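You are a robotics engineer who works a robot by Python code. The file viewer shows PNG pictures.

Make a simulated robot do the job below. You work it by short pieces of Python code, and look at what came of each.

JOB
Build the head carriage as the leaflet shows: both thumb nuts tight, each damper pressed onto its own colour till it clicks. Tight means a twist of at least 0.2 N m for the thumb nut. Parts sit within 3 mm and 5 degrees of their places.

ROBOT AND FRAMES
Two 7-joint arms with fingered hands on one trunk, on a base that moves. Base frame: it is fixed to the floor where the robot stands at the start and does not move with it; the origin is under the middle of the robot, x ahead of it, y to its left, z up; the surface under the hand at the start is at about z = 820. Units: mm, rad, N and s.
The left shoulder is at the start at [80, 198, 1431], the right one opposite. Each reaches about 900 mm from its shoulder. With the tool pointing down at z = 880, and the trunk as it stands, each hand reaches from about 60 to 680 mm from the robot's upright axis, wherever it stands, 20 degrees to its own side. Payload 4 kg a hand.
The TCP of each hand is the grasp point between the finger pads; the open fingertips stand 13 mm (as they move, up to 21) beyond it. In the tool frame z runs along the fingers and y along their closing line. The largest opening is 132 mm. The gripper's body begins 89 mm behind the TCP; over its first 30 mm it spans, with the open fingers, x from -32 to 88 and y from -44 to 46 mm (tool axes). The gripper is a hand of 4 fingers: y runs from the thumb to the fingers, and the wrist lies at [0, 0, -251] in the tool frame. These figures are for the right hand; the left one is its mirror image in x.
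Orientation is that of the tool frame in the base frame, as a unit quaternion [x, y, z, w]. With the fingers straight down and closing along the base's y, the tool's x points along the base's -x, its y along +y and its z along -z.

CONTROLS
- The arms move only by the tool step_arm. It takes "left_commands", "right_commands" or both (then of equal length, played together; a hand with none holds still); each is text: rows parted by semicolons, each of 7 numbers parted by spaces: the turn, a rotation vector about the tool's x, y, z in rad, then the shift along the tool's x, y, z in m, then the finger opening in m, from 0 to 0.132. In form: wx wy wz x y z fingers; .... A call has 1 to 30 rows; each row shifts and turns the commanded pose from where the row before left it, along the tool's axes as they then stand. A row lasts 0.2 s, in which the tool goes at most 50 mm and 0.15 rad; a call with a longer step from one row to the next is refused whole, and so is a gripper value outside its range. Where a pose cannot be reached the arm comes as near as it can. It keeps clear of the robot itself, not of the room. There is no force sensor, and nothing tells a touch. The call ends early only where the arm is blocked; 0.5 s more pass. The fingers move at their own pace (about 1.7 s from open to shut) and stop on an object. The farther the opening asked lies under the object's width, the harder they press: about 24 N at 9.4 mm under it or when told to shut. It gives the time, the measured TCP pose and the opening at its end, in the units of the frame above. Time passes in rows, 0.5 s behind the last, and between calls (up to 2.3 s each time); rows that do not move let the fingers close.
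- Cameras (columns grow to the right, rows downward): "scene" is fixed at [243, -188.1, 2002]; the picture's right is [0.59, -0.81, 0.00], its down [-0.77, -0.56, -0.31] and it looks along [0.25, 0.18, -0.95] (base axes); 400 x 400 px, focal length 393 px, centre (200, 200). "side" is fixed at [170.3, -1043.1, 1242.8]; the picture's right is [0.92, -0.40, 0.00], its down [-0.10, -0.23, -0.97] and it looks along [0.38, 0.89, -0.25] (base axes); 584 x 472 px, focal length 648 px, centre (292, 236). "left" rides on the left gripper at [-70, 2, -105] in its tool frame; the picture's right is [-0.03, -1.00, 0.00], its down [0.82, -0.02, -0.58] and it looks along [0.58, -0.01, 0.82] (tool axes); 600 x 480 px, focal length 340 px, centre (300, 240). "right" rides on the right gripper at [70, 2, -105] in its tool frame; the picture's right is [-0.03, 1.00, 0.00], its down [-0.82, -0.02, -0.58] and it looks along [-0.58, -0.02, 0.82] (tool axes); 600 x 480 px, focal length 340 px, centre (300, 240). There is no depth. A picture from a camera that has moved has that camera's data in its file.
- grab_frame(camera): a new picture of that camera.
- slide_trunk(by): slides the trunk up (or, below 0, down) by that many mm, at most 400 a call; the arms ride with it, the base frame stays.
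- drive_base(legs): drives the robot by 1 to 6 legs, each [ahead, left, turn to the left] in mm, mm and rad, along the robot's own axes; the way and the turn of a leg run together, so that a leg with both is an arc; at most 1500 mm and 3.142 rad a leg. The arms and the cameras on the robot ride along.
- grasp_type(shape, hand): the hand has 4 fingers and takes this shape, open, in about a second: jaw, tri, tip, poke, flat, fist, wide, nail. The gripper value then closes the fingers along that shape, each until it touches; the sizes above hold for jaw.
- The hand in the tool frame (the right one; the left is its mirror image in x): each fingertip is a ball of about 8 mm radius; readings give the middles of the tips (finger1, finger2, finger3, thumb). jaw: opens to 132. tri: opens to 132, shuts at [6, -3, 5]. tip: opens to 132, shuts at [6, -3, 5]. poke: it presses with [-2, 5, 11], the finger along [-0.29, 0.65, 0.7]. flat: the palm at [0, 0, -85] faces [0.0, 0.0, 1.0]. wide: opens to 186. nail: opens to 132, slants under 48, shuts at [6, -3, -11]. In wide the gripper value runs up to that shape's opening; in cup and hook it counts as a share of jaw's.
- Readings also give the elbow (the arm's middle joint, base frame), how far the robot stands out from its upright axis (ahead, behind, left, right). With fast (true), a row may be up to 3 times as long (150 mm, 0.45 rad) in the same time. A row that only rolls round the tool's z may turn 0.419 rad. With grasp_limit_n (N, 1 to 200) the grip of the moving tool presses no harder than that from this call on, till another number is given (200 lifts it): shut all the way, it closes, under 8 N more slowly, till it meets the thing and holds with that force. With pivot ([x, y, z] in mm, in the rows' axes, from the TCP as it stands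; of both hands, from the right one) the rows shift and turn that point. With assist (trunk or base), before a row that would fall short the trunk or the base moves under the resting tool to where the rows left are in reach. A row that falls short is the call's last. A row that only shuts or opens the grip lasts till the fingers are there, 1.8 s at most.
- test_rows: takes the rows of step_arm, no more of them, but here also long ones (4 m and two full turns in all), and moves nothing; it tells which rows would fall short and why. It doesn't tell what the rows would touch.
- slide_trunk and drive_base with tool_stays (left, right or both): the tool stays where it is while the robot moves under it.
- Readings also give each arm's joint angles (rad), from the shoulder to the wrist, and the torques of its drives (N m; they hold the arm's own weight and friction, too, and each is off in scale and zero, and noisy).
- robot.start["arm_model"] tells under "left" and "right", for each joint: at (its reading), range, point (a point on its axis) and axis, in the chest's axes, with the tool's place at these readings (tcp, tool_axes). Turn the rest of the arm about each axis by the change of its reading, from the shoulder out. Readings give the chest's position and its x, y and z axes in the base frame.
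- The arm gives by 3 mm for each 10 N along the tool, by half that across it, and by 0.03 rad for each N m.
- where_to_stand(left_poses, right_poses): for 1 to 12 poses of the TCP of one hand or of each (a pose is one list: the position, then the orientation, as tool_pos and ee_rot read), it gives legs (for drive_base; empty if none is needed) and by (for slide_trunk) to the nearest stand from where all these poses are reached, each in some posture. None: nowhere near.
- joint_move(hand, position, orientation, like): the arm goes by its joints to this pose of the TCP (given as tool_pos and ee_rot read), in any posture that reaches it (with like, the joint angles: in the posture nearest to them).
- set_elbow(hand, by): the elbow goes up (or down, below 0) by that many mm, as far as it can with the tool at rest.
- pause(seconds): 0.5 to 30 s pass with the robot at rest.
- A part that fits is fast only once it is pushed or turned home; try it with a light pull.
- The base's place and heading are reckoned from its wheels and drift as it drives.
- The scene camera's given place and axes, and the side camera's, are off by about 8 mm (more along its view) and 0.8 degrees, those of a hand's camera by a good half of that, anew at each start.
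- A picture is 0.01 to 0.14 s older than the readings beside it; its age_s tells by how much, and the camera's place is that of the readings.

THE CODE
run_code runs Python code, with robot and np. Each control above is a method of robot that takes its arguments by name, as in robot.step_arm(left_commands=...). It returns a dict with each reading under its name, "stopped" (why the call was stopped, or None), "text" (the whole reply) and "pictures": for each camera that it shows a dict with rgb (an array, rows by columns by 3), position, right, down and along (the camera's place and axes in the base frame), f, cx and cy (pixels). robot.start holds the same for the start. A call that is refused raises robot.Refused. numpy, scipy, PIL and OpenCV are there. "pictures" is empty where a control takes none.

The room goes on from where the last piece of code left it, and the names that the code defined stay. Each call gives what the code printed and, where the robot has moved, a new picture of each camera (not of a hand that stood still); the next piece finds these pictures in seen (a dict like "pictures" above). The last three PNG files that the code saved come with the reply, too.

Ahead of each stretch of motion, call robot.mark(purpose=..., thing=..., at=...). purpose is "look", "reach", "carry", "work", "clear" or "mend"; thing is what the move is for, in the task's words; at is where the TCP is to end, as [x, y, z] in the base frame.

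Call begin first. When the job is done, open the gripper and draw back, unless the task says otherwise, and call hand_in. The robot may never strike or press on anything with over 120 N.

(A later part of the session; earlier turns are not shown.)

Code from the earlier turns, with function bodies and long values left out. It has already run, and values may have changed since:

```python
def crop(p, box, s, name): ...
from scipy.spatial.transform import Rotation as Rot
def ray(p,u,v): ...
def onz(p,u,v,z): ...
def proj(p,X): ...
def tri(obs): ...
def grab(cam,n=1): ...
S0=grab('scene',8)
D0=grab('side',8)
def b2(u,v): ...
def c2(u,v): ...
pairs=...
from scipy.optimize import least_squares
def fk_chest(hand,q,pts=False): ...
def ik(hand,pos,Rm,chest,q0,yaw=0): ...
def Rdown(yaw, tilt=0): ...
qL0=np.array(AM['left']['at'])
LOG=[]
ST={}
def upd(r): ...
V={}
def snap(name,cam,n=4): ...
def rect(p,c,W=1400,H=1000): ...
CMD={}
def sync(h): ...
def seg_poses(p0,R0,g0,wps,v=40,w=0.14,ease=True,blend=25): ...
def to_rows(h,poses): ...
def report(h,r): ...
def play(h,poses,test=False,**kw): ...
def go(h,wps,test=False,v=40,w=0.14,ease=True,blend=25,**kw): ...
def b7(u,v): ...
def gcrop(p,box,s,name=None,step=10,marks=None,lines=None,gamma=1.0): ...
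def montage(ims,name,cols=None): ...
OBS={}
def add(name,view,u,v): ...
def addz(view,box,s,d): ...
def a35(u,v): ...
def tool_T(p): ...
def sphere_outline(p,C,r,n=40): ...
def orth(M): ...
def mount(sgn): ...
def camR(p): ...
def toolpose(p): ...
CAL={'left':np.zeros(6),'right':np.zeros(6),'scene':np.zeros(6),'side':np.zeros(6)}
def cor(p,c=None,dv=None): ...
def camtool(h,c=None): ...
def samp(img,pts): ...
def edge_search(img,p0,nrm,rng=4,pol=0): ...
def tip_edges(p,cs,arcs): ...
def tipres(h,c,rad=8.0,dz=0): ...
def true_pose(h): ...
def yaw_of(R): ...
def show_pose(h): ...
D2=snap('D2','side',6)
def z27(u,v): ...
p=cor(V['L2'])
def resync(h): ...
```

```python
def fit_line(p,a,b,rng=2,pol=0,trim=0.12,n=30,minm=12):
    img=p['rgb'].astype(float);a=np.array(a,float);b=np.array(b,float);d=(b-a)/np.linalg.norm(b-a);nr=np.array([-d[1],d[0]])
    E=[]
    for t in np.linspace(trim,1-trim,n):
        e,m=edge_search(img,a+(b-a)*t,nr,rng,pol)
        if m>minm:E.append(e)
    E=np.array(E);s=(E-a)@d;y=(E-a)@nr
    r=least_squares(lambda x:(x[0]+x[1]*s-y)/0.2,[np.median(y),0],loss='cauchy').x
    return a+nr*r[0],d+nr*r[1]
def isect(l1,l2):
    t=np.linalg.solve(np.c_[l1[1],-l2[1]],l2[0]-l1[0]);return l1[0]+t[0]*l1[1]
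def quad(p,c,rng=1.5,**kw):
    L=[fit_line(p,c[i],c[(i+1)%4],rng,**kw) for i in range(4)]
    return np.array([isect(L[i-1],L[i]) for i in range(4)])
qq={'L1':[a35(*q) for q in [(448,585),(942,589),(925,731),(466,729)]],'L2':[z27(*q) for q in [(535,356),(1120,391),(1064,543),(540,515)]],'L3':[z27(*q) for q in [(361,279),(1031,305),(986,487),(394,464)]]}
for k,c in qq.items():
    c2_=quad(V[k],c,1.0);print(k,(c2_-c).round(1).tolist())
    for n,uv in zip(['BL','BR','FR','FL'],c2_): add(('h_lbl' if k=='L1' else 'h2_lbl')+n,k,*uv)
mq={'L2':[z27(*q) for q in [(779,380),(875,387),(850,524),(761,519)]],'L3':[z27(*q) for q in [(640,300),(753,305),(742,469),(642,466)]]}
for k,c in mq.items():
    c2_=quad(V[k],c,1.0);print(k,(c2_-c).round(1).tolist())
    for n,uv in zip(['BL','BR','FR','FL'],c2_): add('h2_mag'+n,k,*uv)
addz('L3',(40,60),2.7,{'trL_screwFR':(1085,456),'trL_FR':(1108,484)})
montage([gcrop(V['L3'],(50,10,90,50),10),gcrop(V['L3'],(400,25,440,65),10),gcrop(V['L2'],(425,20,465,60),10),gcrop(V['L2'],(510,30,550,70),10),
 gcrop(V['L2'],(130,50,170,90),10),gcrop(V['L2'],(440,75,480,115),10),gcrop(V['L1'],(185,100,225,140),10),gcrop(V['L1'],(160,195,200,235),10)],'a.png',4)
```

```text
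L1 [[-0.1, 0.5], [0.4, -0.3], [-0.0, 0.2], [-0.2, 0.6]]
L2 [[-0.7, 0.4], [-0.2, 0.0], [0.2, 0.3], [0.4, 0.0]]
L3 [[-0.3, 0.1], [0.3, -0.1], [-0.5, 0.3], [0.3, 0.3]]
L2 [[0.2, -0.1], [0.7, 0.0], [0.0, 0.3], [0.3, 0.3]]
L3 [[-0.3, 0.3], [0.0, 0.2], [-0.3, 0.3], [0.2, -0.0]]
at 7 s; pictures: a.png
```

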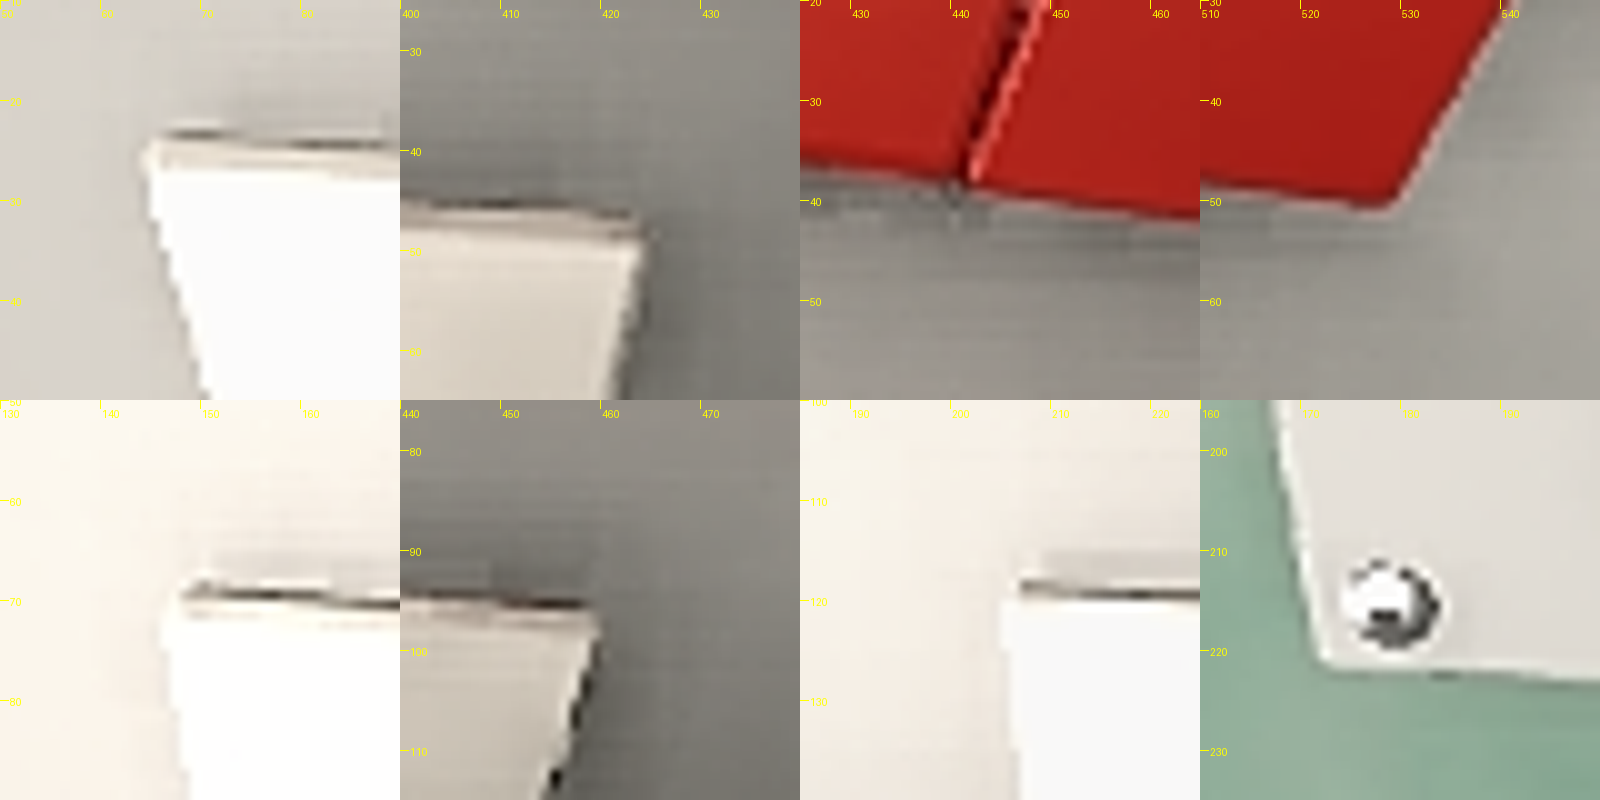

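```python
add('padBL','L3',64.3,26.2);add('padBR','L3',424.2,48.8);add('padBL','L2',146.6,70.8);add('padBR','L2',459.6,98.0);add('padBL','L1',205.6,119.7);add('padBR','L1',396,130.4)
add('cl_FRi','L2',441.3,38.8);add('cl_FR','L2',529.2,51.0)
# fixed cameras
for k,kk in {'trayR_fl':'trR_screwFL','trayR_fr':'trR_screwFR','trayR_br':'trR_screwBR','trayR_bl':'trR_screwBL','fix_fl':'fx_screwFL','fix_br':'fx_screwBR','trayL_fr':'trL_screwFR','trayL_fl':'trL_screwFL'}.items():
    a,b=pairs[k];add(kk,'S0',*b2(*a));add(kk,'D0',*c2(*b))
add('trL_screwFR','S0',*b7(355,702));add('trL_screwFL','S0',*b7(60,432));add('cl_holeR','S0',*b7(512,475));add('fx_screwFL','S0',*b7(531,696));add('fx_screwBR','S0',*b7(1220,941))
add('fx_screwFL','L0',200+132/3.5,549/3.5)
PT={}
from scipy.sparse import lil_matrix
EXTRA=[]
def BA(sv=(0.5,1.0),tipw=1.5,verbose=True,use=None):
    names=[k for k,o in OBS.items() if len(o)>=2]
    views=sorted({v for k in names for v in OBS[k] if 'hand' in V[v]})
    cams=['left','right','scene','side']
    x0=np.r_[np.concatenate([CAL[c] for c in cams]),8.2,0,np.zeros(6*len(views)),np.concatenate([tri([(cor(V[a]),*b) for a,b in OBS[k].items()])[0] for k in names])]
    byv={}
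    for j,k in enumerate(names):
        for a,b in OBS[k].items(): byv.setdefault(a,[]).append((j,b))
    byv={a:(np.array([j for j,_ in l]),np.array([b for _,b in l])) for a,l in byv.items()}
    def un(x):
        return {c:x[6*i:6*i+6] for i,c in enumerate(cams)},x[24:26],{v:x[26+6*i:32+6*i] for i,v in enumerate(views)},x[26+6*len(views):].reshape(-1,3)
    def f(x,det=False):
        C,tp,DV,X=un(x);res=[];D={}
        for a,(js,uv) in byv.items():
            p=V[a];cam=p.get('hand',p.get('cam'))
            e=proj(cor(p,C[cam],DV.get(a,np.zeros(6))),X[js])-uv;D[a]=e;res.append(e.ravel()/(0.4 if 'hand' in p else 0.35))
        if det:return D
        for c in cams: res.append(C[c]/(np.r_[[2.7]*3,[5.]*3] if c in('left','right') else np.r_[[6]*3,[9.]*3]))
        for v in views: res.append(DV[v]/np.r_[[sv[0]]*3,[sv[1]]*3])
        for h in('left','right'): res.append(np.clip(tipres(h,C[h],tp[0],tp[1]),-0.6,0.6)/tipw)
        res.append([(tp[0]-8.2)/0.5,tp[1]/0.7])
        Xd=dict(zip(names,X))
        for fn in EXTRA: res.append(np.atleast_1d(fn(Xd,C)))
        return np.concatenate(res)
    s=least_squares(f,x0,loss='soft_l1',f_scale=1.5,max_nfev=30)
    C,tp,DV,X=un(s.x)
    CAL.update({c:v.copy() for c,v in C.items()})
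    for v in views: V[v]['dv']=DV[v].copy()
    PT.update(dict(zip(names,X)))
    if verbose:
        sd=np.sqrt(np.diag(np.linalg.pinv(s.jac.T@s.jac)))
        for i,c in enumerate(cams): print(c,C[c],'+-',sd[6*i:6*i+6])
        print('tip',tp,'cost',s.cost)
        D=f(s.x,True)
        for a,e in D.items(): print(a,len(e),'rms %.2f'%np.sqrt((e**2).mean()),DV.get(a),[(names[j],ee.round(1).tolist()) for j,ee in zip(byv[a][0],e) if abs(ee).max()>1.0])
BA()
for k,v in PT.items():print(k,v)
```

```text
left [ 1.18  0.07 -3.5   0.55 -0.73 -9.78] +- [0.52 0.7  0.81 3.55 2.78 1.89]
right [ 0.87  0.51  1.49  2.4   0.07 -4.54] +- [0.78 0.81 0.79 4.84 4.51 2.26]
scene [ 5.2   3.28  1.19 -7.8  -3.04 -2.53] +- [5.86 5.81 4.77 4.58 4.57 4.04]
side [ -2.17   1.   -11.63  -6.82  -2.82  -4.26] +- [4.47 5.1  6.88 3.71 3.1  8.31]
tip [8.4  0.08] cost 24.25110923162348
L0 14 rms 0.20 [-0.32  0.45  0.11  0.53  0.24  0.12] []
L1 15 rms 0.18 [ 0.27  0.14 -0.06 -0.02 -0.12  0.28] []
S0 9 rms 0.21 None []
L2 13 rms 0.11 [-0.32 -0.7   0.54 -0.3   0.19  0.14] []
L3 12 rms 0.08 [ 0.42  0.07 -0.63 -0.   -0.26 -0.48] []
D0 8 rms 0.06 None []
cl_holeR [685.5  267.5  836.81]
cl_FR [658.79 259.62 830.95]
cl_FRi [664.66 296.09 830.96]
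padBR [640.51 281.5  825.24]
padFR [566.6  290.71 825.64]
trL_screwFR [553.43 259.84 824.27]
trL_FR [545.62 253.75 823.71]
h_magBR [623.76 346.15 849.38]
h_magFR [594.2  348.32 849.75]
h_lblBR [622.52 304.18 849.24]
h_tabBR [639.08 340.69 841.6 ]
h_yelBR [622.39 326.21 848.8 ]
h_topBR [625.96 295.25 848.81]
padBL [657.81 420.18 826.11]
trL_screwFL [579.5  461.96 824.53]
h2_lblBL [609.17 384.07 849.1 ]
h2_lblBR [598.51 283.38 849.21]
h2_lblFR [565.09 286.97 849.58]
h2_lblFL [576.13 387.43 849.57]
h2_magBL [603.79 342.39 850.7 ]
h2_magBR [601.35 325.47 849.73]
h2_magFR [571.19 328.6  849.24]
h2_magFL [572.6  345.45 848.6 ]
trR_screwFL [ 500.23 -175.67  824.94]
trR_screwFR [ 474.3  -387.05  825.28]
trR_screwBR [ 754.25 -420.81  825.04]
trR_screwBL [ 780.49 -208.92  824.2 ]
fx_screwFL [605.37 192.38 825.96]
fx_screwBR [ 694.6 -128.5  826.7]
at 7 s; pictures: none, as the robot has not moved
```

```python
def grip(h,g,n=1,**kw):
    p,R,_=CMD[h]; return play(h,[(p,R,g)]*n,**kw)
resync('left')
ps=seg_poses(*CMD['left'],[([587.2,335.6,847.5],Rdown(-0.107),132)],v=14)
ps+= [(ps[-1][0],ps[-1][1],132),(ps[-1][0],ps[-1][1],113)]
r=play('left',ps)
show_pose('left');print(r['left_fingertips'])
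snap('L4','left',6)
gcrop(V['L4'],(40,60,560,330),2.7,'a.png',step=20)
```

```text
left t 9.3 pos [588.9 336.4 847.5] err [1.7 0.8 0. ] roterr(mrad) [-3.8  4.2 -3.1] grip 121.7 stopped None
   q [0.391, -0.661, 0.813, 1.412, 2.531, 1.904, -2.681] tau [-0.44, 3.05, 8.36, 7.29, -0.06, -0.11, 0.11] chest z 1430.2
left true [589.41 336.24 847.86] err [2.21 0.64 0.36] rot err mrad [-2.55  6.73 -3.5 ] yaw -0.1105
[[-17.2, 66.3, 6.3], [18.9, 67.3, 6.1], [17.7, -67.9, 6.1], [-17.9, -68.3, 6.7]]
at 9 s; pictures: scene, left, side, a.png
```

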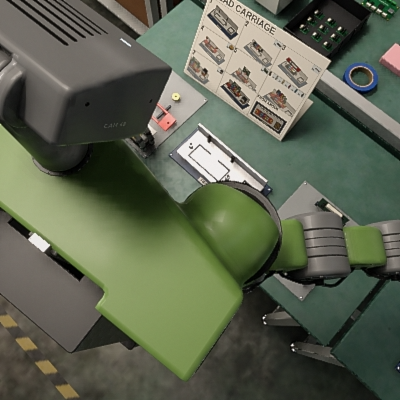

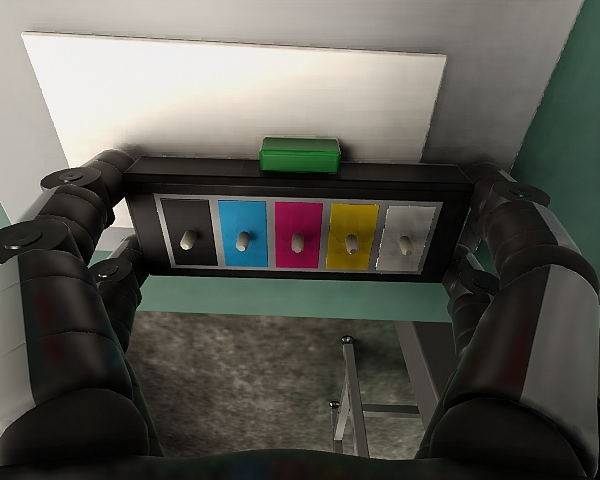

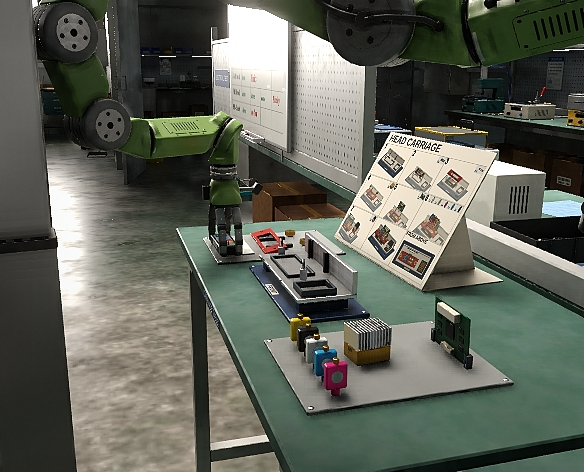

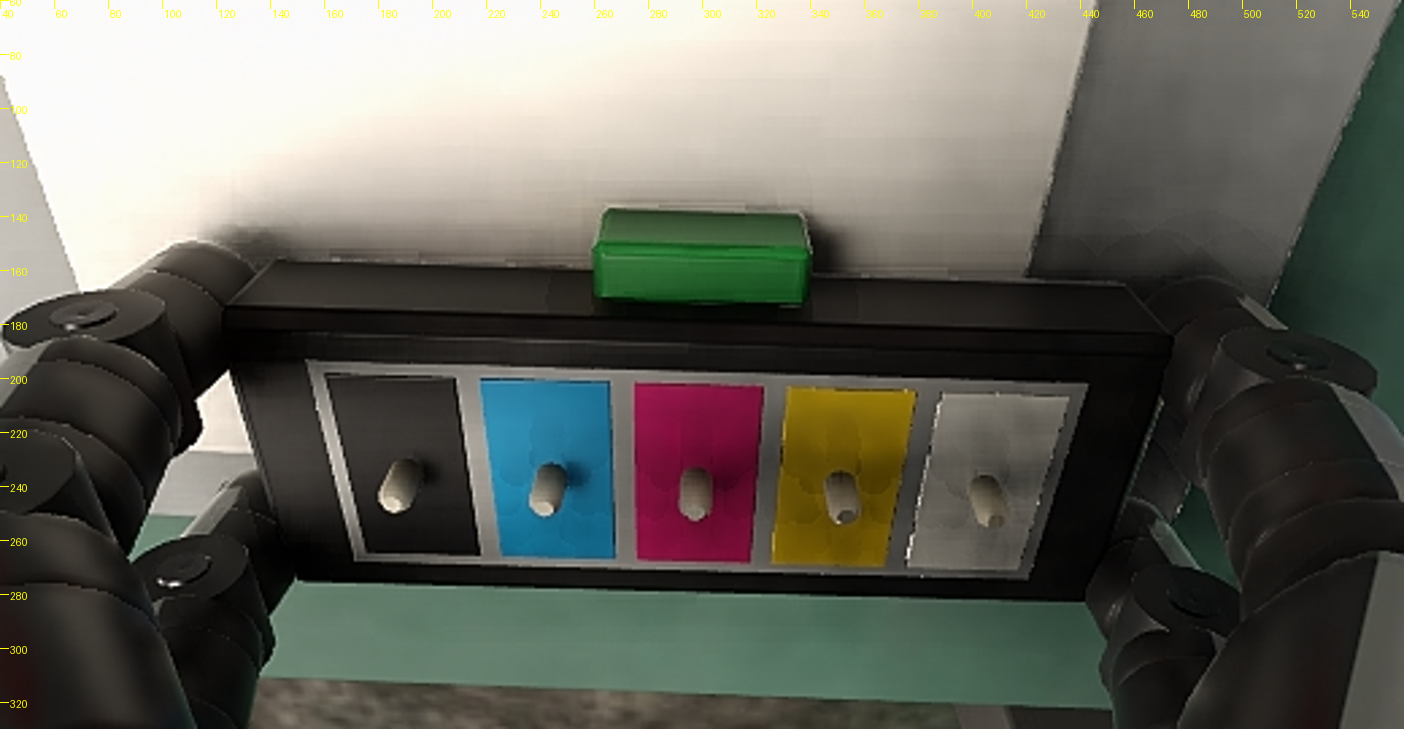

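```python
def f35(u,v): return (200+u/3.5,v/3.5)
def c8(u,v): return (195+u/8,215+v/8)
F={'pk_BL':((415,242),(733,624),(805,313)),'pk_FL':((365,541),(652,708),(604,328)),'pk_BR':((1117,369),(946,808),(960,462)),'studL':((319,448),(672,622),(692,187)),'studR':((1196,584),(929,845),(868,353)),'pl_FL':((176,562),(569,680),(512,318))}
for k,(a,b,c) in F.items():
    print(k,*tri([(cor(V['L0']),*f35(*a)),(cor(S0),*b7(*b)),(cor(D0),*c8(*c))]))
montage([gcrop(V['L0'],(270,50,410,180),6),gcrop(V['L0'],(430,70,570,200),6)],'a.png')
q4=quad(V['L4'],[z27(*q) for q in [(307,360),(1088,384),(1028,579),(355,560)]],1.0);print(q4)
LBL=np.array([[16.8,50.5,0],[16.8,-50.5,0],[-16.8,-50.5,0],[-16.8,50.5,0]])
def pnp(p,model,uv,x0,rs=1e3):
    def f(x): return np.r_[(proj(p,x[:3]+Rot.from_rotvec(x[3:]).apply(model))-uv).ravel()/0.3,x[3:5]/rs]
    s=least_squares(f,x0);return s.x,np.abs(s.fun).max()*0.3
for k,c in (('L2',np.array([OBS['h2_lbl'+n]['L2'] for n in['BL','BR','FR','FL']])),('L3',np.array([OBS['h2_lbl'+n]['L3'] for n in['BL','BR','FR','FL']])),('L4',q4)):
    x,e=pnp(cor(V[k]),LBL,c,[587,335,849,0,0,-0.1],0.02);print(k,x[:3],1000*x[3:],e)
```

```text
pk_BL [677.64 131.25 861.55] [array([-0.1,  1.6]), array([ 0.2, -0.4]), array([-0.1,  0.3])]
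pk_FL [622.99 136.78 861.87] [array([1.6, 0.6]), array([ 0. , -0.6]), array([-0.5,  0.5])]
pk_BR [661.11   0.82 863.17] [array([-1.7,  1.2]), array([ 0.4, -0.1]), array([-0.1,  0. ])]
studL [650.98 145.55 893.9 ] [array([2.2, 1.5]), array([ 0. , -0.8]), array([-0.5,  0.6])]
studR [632.29  -8.49 895.24] [array([-1.6,  1.9]), array([ 0.6, -0.5]), array([-0.4,  0.4])]
pl_FL [613.61 177.15 854.6 ] [array([0.9, 1.1]), array([ 0. , -0.5]), array([-0.1,  0.4])]
[[153.23 193.67]
 [443.39 201.76]
 [420.88 274.7 ]
 [171.35 267.95]]
L2 [587.24 335.6  849.41] [  -7.29    3.5  -102.98] 0.10939483165811854
L3 [587.32 335.57 849.56] [  -7.      2.04 -103.76] 0.1482259234282992
L4 [588.29 336.2  850.65] [  -3.24    4.98 -105.72] 0.16011481212507306
at 9 s; pictures: a.png
```

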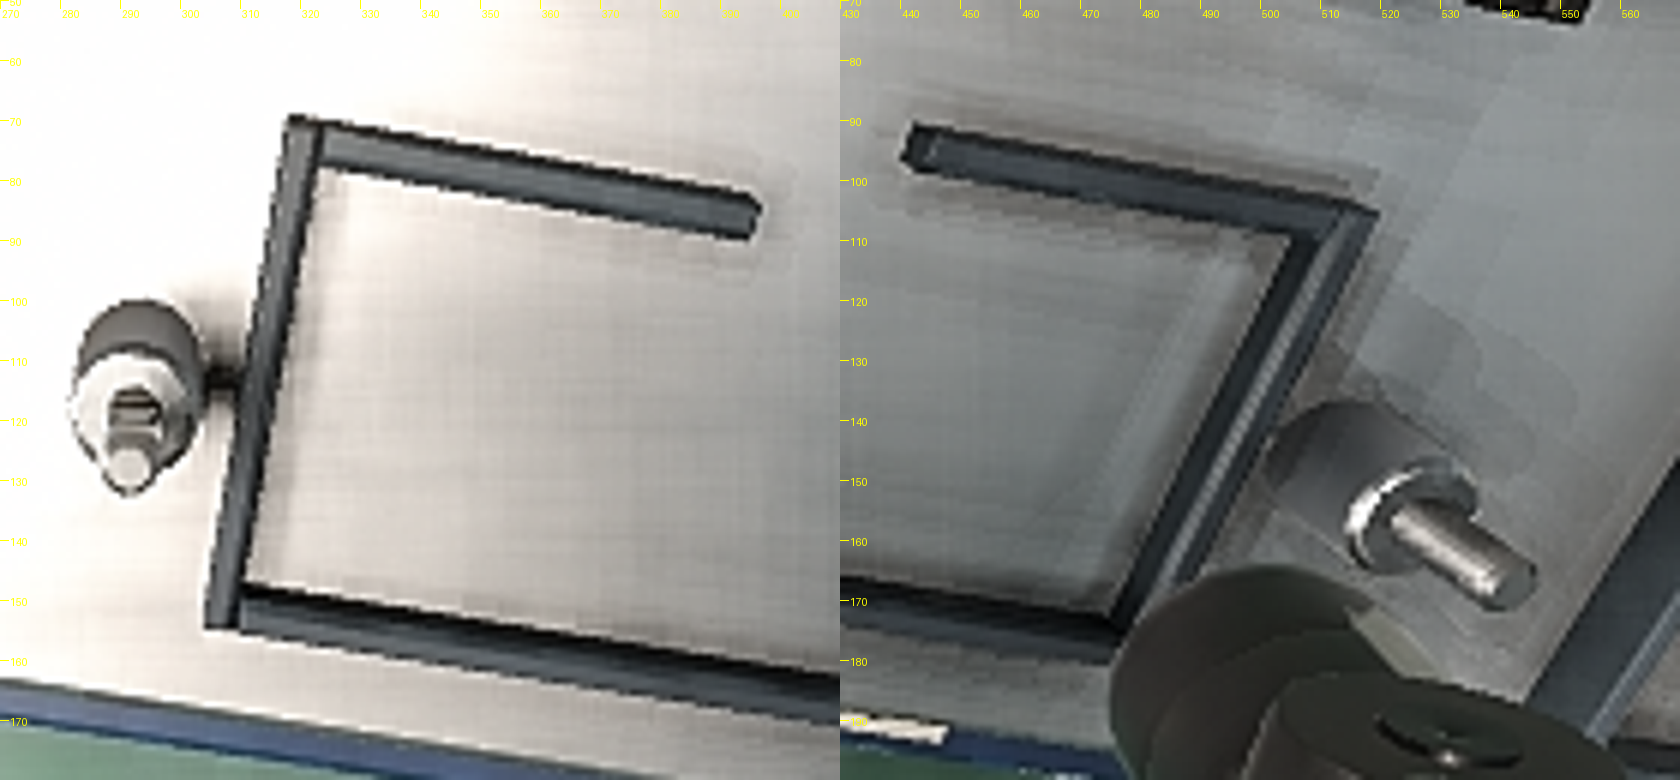

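```python
resync('left')
robot.mark(purpose='carry',thing='print head',at=[643,68.5,880])
p0=CMD['left'][0]
go('left',[(p0+[0,0,35],None,113,25),([598,285,936],None,113,35),([632,110,938],Rdown(-0.121),113),([638,69,932],Rdown(-0.121),113,30)])
show_pose('left')
snap('L5','left',6)
gcrop(V['L5'],(40,0,560,300),2.7,'a.png',step=20)
```

```text
STOPPED clock: 10.6
left_tool_pos: [591.9, 319.4, 899.9]
left_ee_rot: [0.055, 0.999, 0.0, -0.002]
left_gripper_width: 120.7
left_shape: jaw
left_fingertips: [[-17.2, 66.3, 6.3], [18.9, 67.3, 6.1], [18.2, -66.7, 5.3], [-18.2, -66.8, 6.2]]
left_joint angles: [0.326, -0.714, 0.859, 1.571, 2.409, 2.128, -2.737]
left_joint torques: [-0.46, 3.02, 9.19, 7.49, -0.03, -0.03, 0.11]
left_elbow: [301.3, 223.6, 1140.1]
right_tool_pos: [745.2, -627.3, 1082.7]
right_ee_rot: [0.001, 1.0, 0.001, -0.001]
right_gripper_width: 131.8
right_shape: jaw
right_fingertips: [[18.3, 74.3, 5.4], [-17.9, 73.9, 5.4], [-17.1, -73.6, 5.6], [17.9, -74.0, 5.6]]
right_joint angles: [0.867, 1.162, -0.215, 0.876, 2.299, 2.304, -0.14]
right_joint torques: [-0.19, 24.16, 19.3, 6.81, 0.06, 0.08, -0.26]
right_elbow: [549.7, -393.2, 1296.0]
left joints allow a turn about the tool's z of: [0.0, -5.76]
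trunk travel left (down, up): [-840.0, 0.0]
robot x, y, heading: [261.2, 44.3, -0.003]
stands out: [537.0, 275.0, 360.0, 751.0]
chest position: [269.2, 38.3, 1431.0]
chest axes: [[1.0, -0.0025, -0.0021], [0.0025, 1.0, 0.0011], [0.0021, -0.0011, 1.0]]
stopped in row 5 (left hand): the arm was blocked (arm near the robot's body); the commanded pose is now the measured one
left t 10.6 pos [591.9 319.4 899.9] err [-46.1 250.4 -32.1] roterr(mrad) [ 0.2  4.  11. ] grip 120.7 stopped stopped in row 5 (left hand): the arm was blocked (arm near the robot's body); the commanded pose is now the measured one
   q [0.326, -0.714, 0.859, 1.571, 2.409, 2.128, -2.737] tau [-0.46, 3.02, 9.19, 7.49, -0.03, -0.03, 0.11] chest z 1431.0
left true [590.61 319.73 900.15] err [-1.29  0.33  0.25] rot err mrad [ 1.82  0.83 -0.64] yaw -0.1106
at 11 s; pictures: scene, left, side, a.png
```

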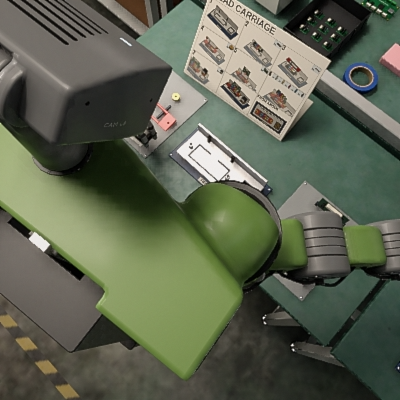

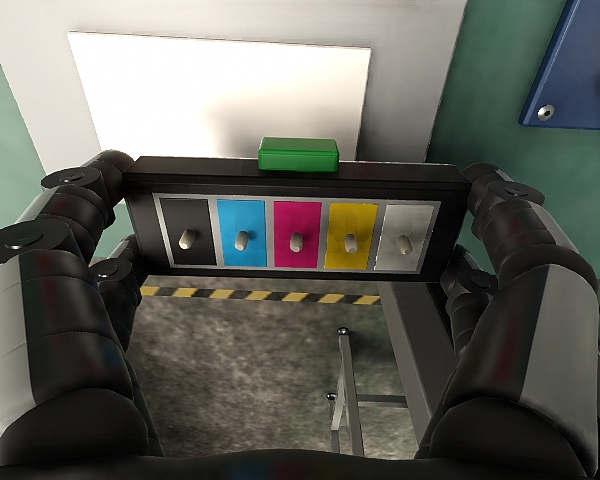

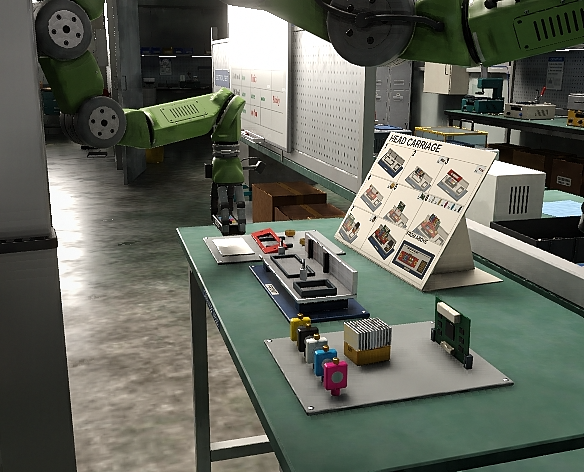

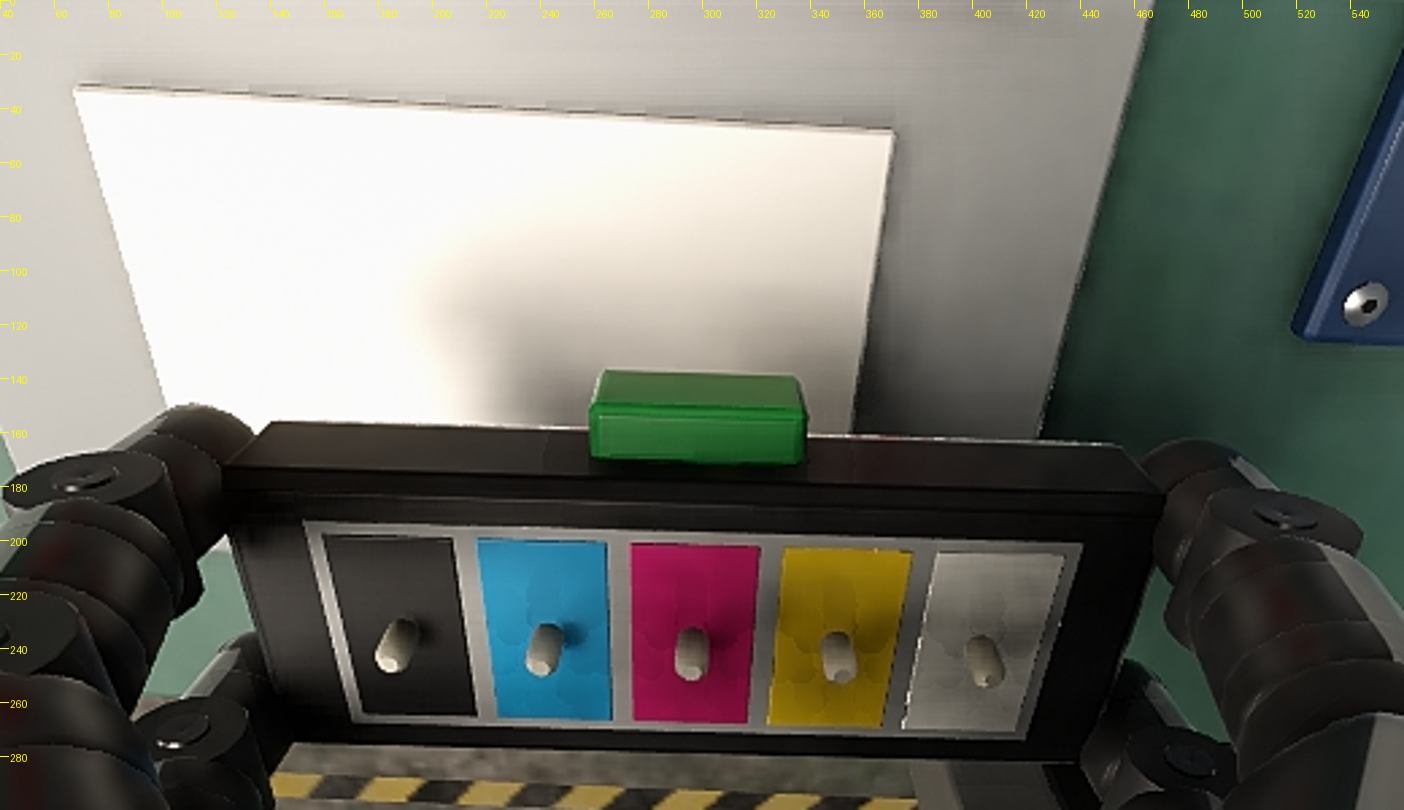

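```python
resync('left');CMD['left'][2]=113
wp=[([625,290,936],None,113,35),([638,110,938],Rdown(-0.121),113),([640,69,932],Rdown(-0.121),113,30)]
go('left',wp,test=True)
# the earlier path, for comparison
go('left',[([598,285,936],None,113,35),([632,110,938],Rdown(-0.121),113),([638,69,932],Rdown(-0.121),113,30)],test=True)
T,O,pts=fk_chest('left',ST['left_joint angles'],True);print(np.array(pts))
T,O,pts=fk_chest('left',qL0,True);print(np.array(pts))
```

```text
every row is in reach
left fingertips at the last pose, as now bent (base frame): [[667.0, 133.0, 925.0], [631.0, 137.0, 925.0], [615.0, 4.0, 926.0], [651.0, 0.0, 926.0]]
10 rows
every row is in reach
left fingertips at the last pose, as now bent (base frame): [[665.0, 133.0, 925.0], [629.0, 137.0, 925.0], [613.0, 4.0, 925.0], [648.0, 0.0, 926.0]]
9 rows
[[  77.    200.2   100.  ]
 [  77.22  200.01   -0.1 ]
 [ -26.66  164.56 -127.15]
 [  30.37  183.47 -287.99]
 [ 126.92  216.11 -309.39]
 [ 321.35  281.93 -279.07]
 [ 321.35  281.73 -349.07]]
[[  77.   200.2  100. ]
 [  77.2  200.    -0.1]
 [ -15.5  229.7 -136.9]
 [  87.7  196.3 -270. ]
 [ 186.8  164.4 -267.5]
 [ 370.4  105.3 -191. ]
 [ 370.6  105.1 -261. ]]
at 11 s; pictures: scene, side
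```

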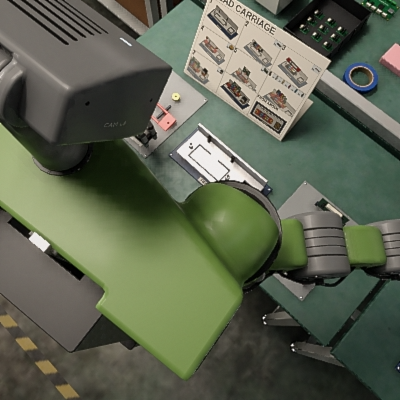

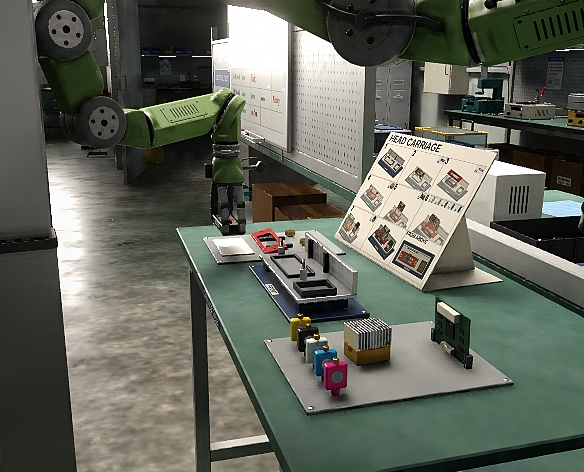

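```python
robot.mark(purpose='carry',thing='print head',at=[643,68.5,880])
go('left',[([640,295,934],None,113,30),([655,190,938],Rdown(-0.118),113),([645,100,936],Rdown(-0.121),113),([640,69,931],Rdown(-0.121),113,30)])
show_pose('left')
snap('L6','left',6)
gcrop(V['L6'],(40,0,560,300),2.7,'a.png',step=20)
```

```text
left t 13.1 pos [639.9  69.5 929. ] err [-0.1  0.5 -2. ] roterr(mrad) [-2.4 -5.9  4.9] grip 120.7 stopped None
   q [-0.517, -0.419, 0.817, 1.436, 2.295, 2.309, -2.016] tau [-0.14, 8.07, 10.49, 7.23, 0.09, -0.12, 0.13] chest z 1429.8
left true [639.29  69.8  929.64] err [-0.71  0.8  -1.36] rot err mrad [-2.55 -4.99  2.49] yaw -0.1185
at 13 s; pictures: scene, left, side, a.png
```

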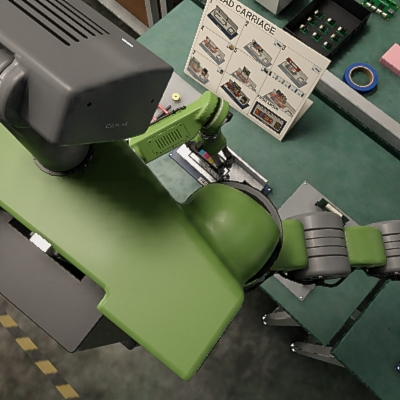

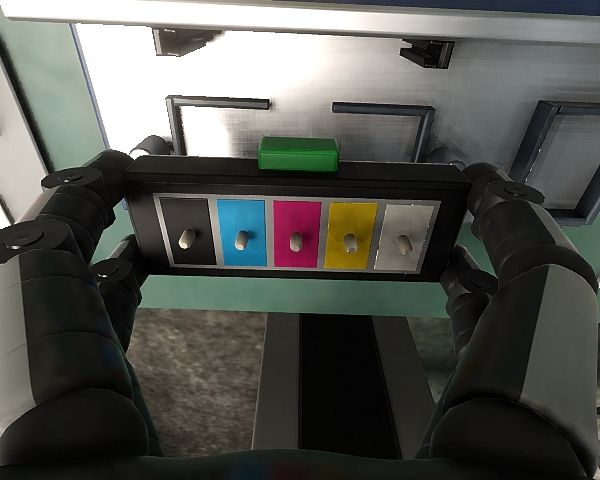

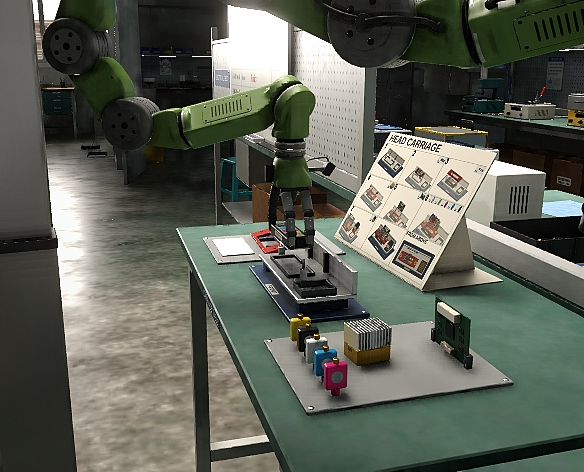

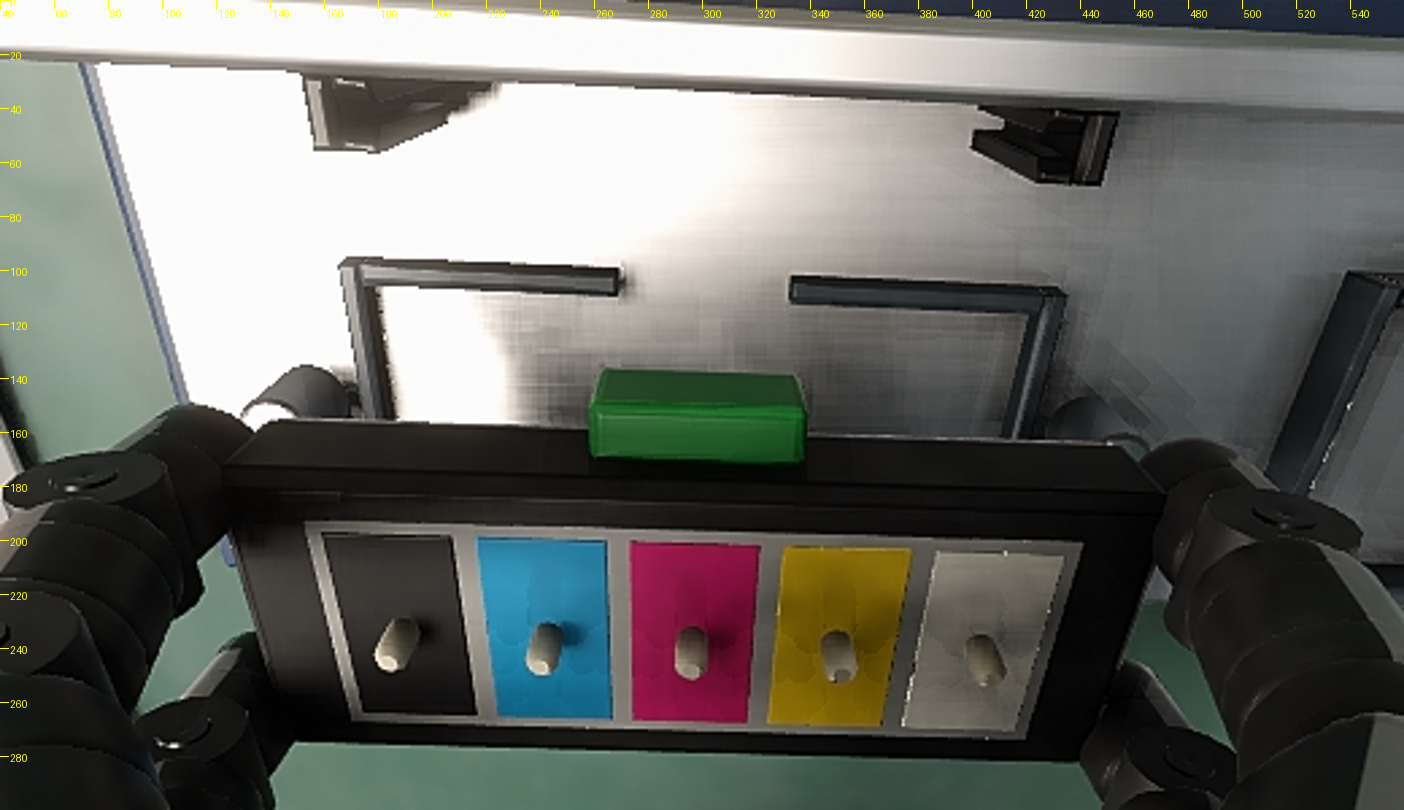

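```python
def Rz(a): return Rot.from_rotvec([0,0,a]).as_matrix()
def edgefit(segfn,x0,prior=None,rngs=(3,2,1.5),n=14,show=None,minm=12):
    """segfn(x)-> list of (cam, A3, B3, pol). fits x to image edges"""
    x=np.array(x0,float);imgs={}
    for rng in rngs:
        M=[]
        for (p,A,B,pol) in segfn(x):
            img=imgs.setdefault(id(p['rgb']),p['rgb'].astype(float))
            a,b=proj(p,np.array([A,B]));L=np.linalg.norm(b-a);d=(b-a)/L;nr=np.array([-d[1],d[0]]);E=[]
            for t in np.linspace(0,1,int(np.clip(L/2,3,n))):
                q=a+(b-a)*t
                if not(3<q[0]<img.shape[1]-3 and 3<q[1]<img.shape[0]-3): continue
                e,m=edge_search(img,q,nr,rng,pol)
                if m>minm:E.append(e)
            M.append(np.array(E).reshape(-1,2))
        def f(x,det=False):
            res=[]
            for (p,A,B,pol),E in zip(segfn(x),M):
                a,b=proj(p,np.array([A,B]));d=(b-a)/np.linalg.norm(b-a);res.append((E-a)@np.array([-d[1],d[0]]))
            if det:return res
            return np.r_[np.concatenate(res)/0.4,prior(x) if prior else []]
        s=least_squares(f,x,loss='soft_l1');x=s.x
    print('edge res',[round(float(np.median(r)),1) if len(r) else None for r in f(x,True)])
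    return x
def overlay(view,segs,box,s,name=None,**kw):
    return gcrop(view,box,s,name,lines=[proj(p,np.array([A,B])) for p,A,B,_ in segs if p['rgb'] is view['rgb']],**kw)
def pocket_segs(x,views):
    O=x[:3];R=Rz(x[3]/1000);a,b,t,h,g=x[4:9];S=[]
    def seg(p,A,B,pol): S.append((p,O+R@np.array(A),O+R@np.array(B),pol))
    for k,p in views.items():
        # direction: left->right in picture has its normal downward; pol=-1 means darker below
        for y0,y1 in((b-4,g+3),(-g-3,-b+4)):
            seg(p,[a+t,y0,0],[a+t,y1,0],-1);seg(p,[a,y0,h],[a,y1,h],1)
        lo=-a+5 if k=='L0' else 2
        if k=='L0':
            seg(p,[-a,b-4,0],[-a,-b+8,0],-1);seg(p,[-a-t,b-4,h],[-a-t,-b+30,h],1)
            seg(p,[a-2,b+t,0],[3,b+t,0],1);seg(p,[a-2,b,h],[lo,b,h],-1)
            seg(p,[a-2,-b,0],[lo,-b,0],1);seg(p,[a-2,-b-t,h],[6,-b-t,h],-1)
        else:
            seg(p,[a-2,b+t,h],[8,b+t,h],1);seg(p,[a-4,b,0],[lo,b,0],-1)
            seg(p,[a-4,-b,0],[lo,-b,0],1);seg(p,[a-2,-b-t,h],[8,-b-t,h],-1)
    return S
# rough start from picked corners
c0=cor(V['L0']);c6=cor(V['L6'])
print(*tri([(c0,270+288/6,50+115/6),(c6,40+347/2.7,257/2.7)]))
print(*tri([(c0,430+(1378-840)/6,70+213/6),(c6,40+1066/2.7,293/2.7)]))
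print(*tri([(c0,270+750/6,50+241/6),(c6,40+619/2.7,296/2.7)]))
print(*tri([(c0,430+(912-840)/6,70+173/6),(c6,40+791/2.7,303/2.7)]))
```

```text
[678.12 131.48 858.21] [array([-0. , -0.2]), array([0.1, 0.2])]
[662.6    1.37 865.82] [array([ 0. , -0.3]), array([0. , 0.3])]
[668.21  81.96 862.52] [array([-0. ,  0.1]), array([-0. , -0.1])]
[663.97  50.42 861.64] [array([ 0. , -0.1]), array([0. , 0.2])]
at 13 s; pictures: none, as the robot has not moved
```

```python
for k,(a,b) in {'pk_BLb':((270+288/6,50+115/6),(40+347/2.7,257/2.7)),'pk_gapL':((270+750/6,50+241/6),(40+619/2.7,296/2.7)),'pk_gapR':((430+(912-840)/6,70+173/6),(40+791/2.7,303/2.7))}.items():
    add(k,'L0',*a);add(k,'L6',*b)
vw={'L0':c0,'L6':c6}
xp=edgefit(lambda x:pocket_segs(x,vw),[642.5,69,857.5,-121,23.5,63,3.5,4.5,16],prior=lambda x:np.r_[(x[7]-4.5)/1,(x[8]-16)],rngs=(3,2,2,1.5))
print(xp)
sg=pocket_segs(xp,vw)
montage([overlay(V['L0'],sg,(270,50,560,200),5),overlay(V['L6'],sg,(150,70,440,170),5)],'a.png',1)
def head_in_hand(k):
    c=quad(V[k],q4-[0.8,0.3],1.5)
    ct=camtool('left');Rt=np.diag([-1.,1,-1])
    def f(x): return np.r_[(proj(ct,x[:3]+Rot.from_rotvec(x[3:]).apply(LBL@Rt.T))-c).ravel()/0.3,x[3:5]/0.02]
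    s=least_squares(f,[0,0,-2,0,0,0]);return s.x
for k in('L4','L5','L6'):
    x=head_in_hand(k);print(k,x[:3],1000*x[3:])
```

```text
edge res [-0.0, 0.1, -0.2, -0.0, -0.0, 0.0, 0.5, 0.0, -0.5, -0.4, 0.3, -0.4, 0.2, -0.1, 0.0, -0.6, 0.6, 0.1]
[ 642.88   69.06  856.42 -124.21   23.71   62.54    3.52    7.96   16.  ]
L4 [ 1.13 -0.17 -2.79] [ 0.53 -1.82 -4.6 ]
L5 [ 1.06  0.27 -2.54] [-1.21  4.81 -4.27]
L6 [ 0.95  0.35 -2.46] [ 0.52  4.05 -4.47]
at 13 s; pictures: a.png
```

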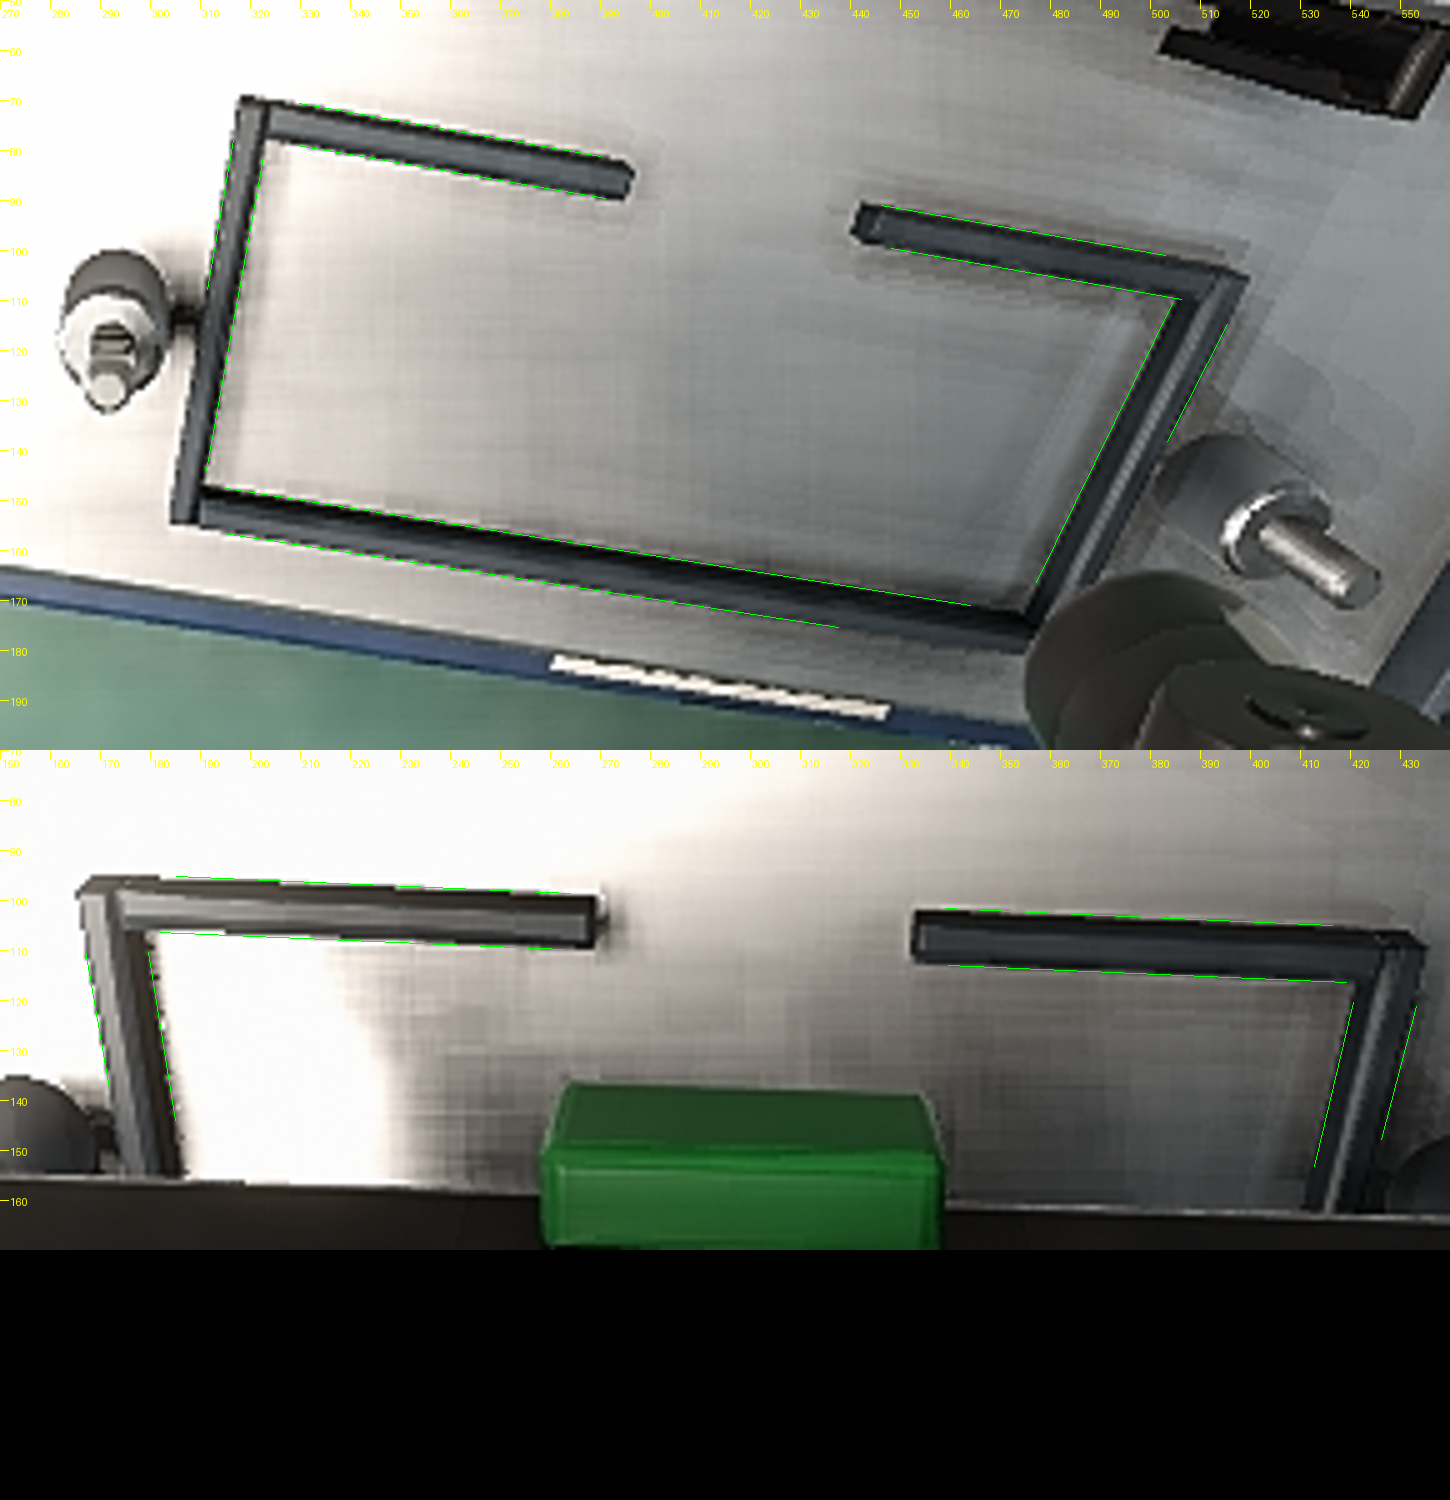

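```python
resync('left')
go('left',[([643.5,68.8,912],Rdown(-0.1287),113),([643.8,68.7,890],Rdown(-0.1287),113)],v=14)
show_pose('left')
snap('L7','left',6)
c7=cor(V['L7'])
sg=pocket_segs(xp,{'L7':c7})
overlay(V['L7'],sg,(40,0,560,300),2.7,'a.png',step=20)
x=head_in_hand('L7');print(x[:3],1000*x[3:])
```

```text
left t 14.6 pos [644.9  67.3 891. ] err [ 1.1 -1.4  1. ] roterr(mrad) [-0.1 -2.   2.6] grip 120.3 stopped None
   q [-0.517, -0.347, 0.698, 1.388, 2.393, 2.154, -1.929] tau [0.61, 7.49, 10.62, 7.65, 0.08, -0.1, 0.05] chest z 1429.8
left true [645.3   67.97 890.72] err [ 1.5  -0.73  0.72] rot err mrad [0.3  0.29 0.56] yaw -0.1281
[ 0.98  0.27 -2.43] [ 2.08  2.96 -4.76]
at 15 s; pictures: scene, left, side, a.png
```

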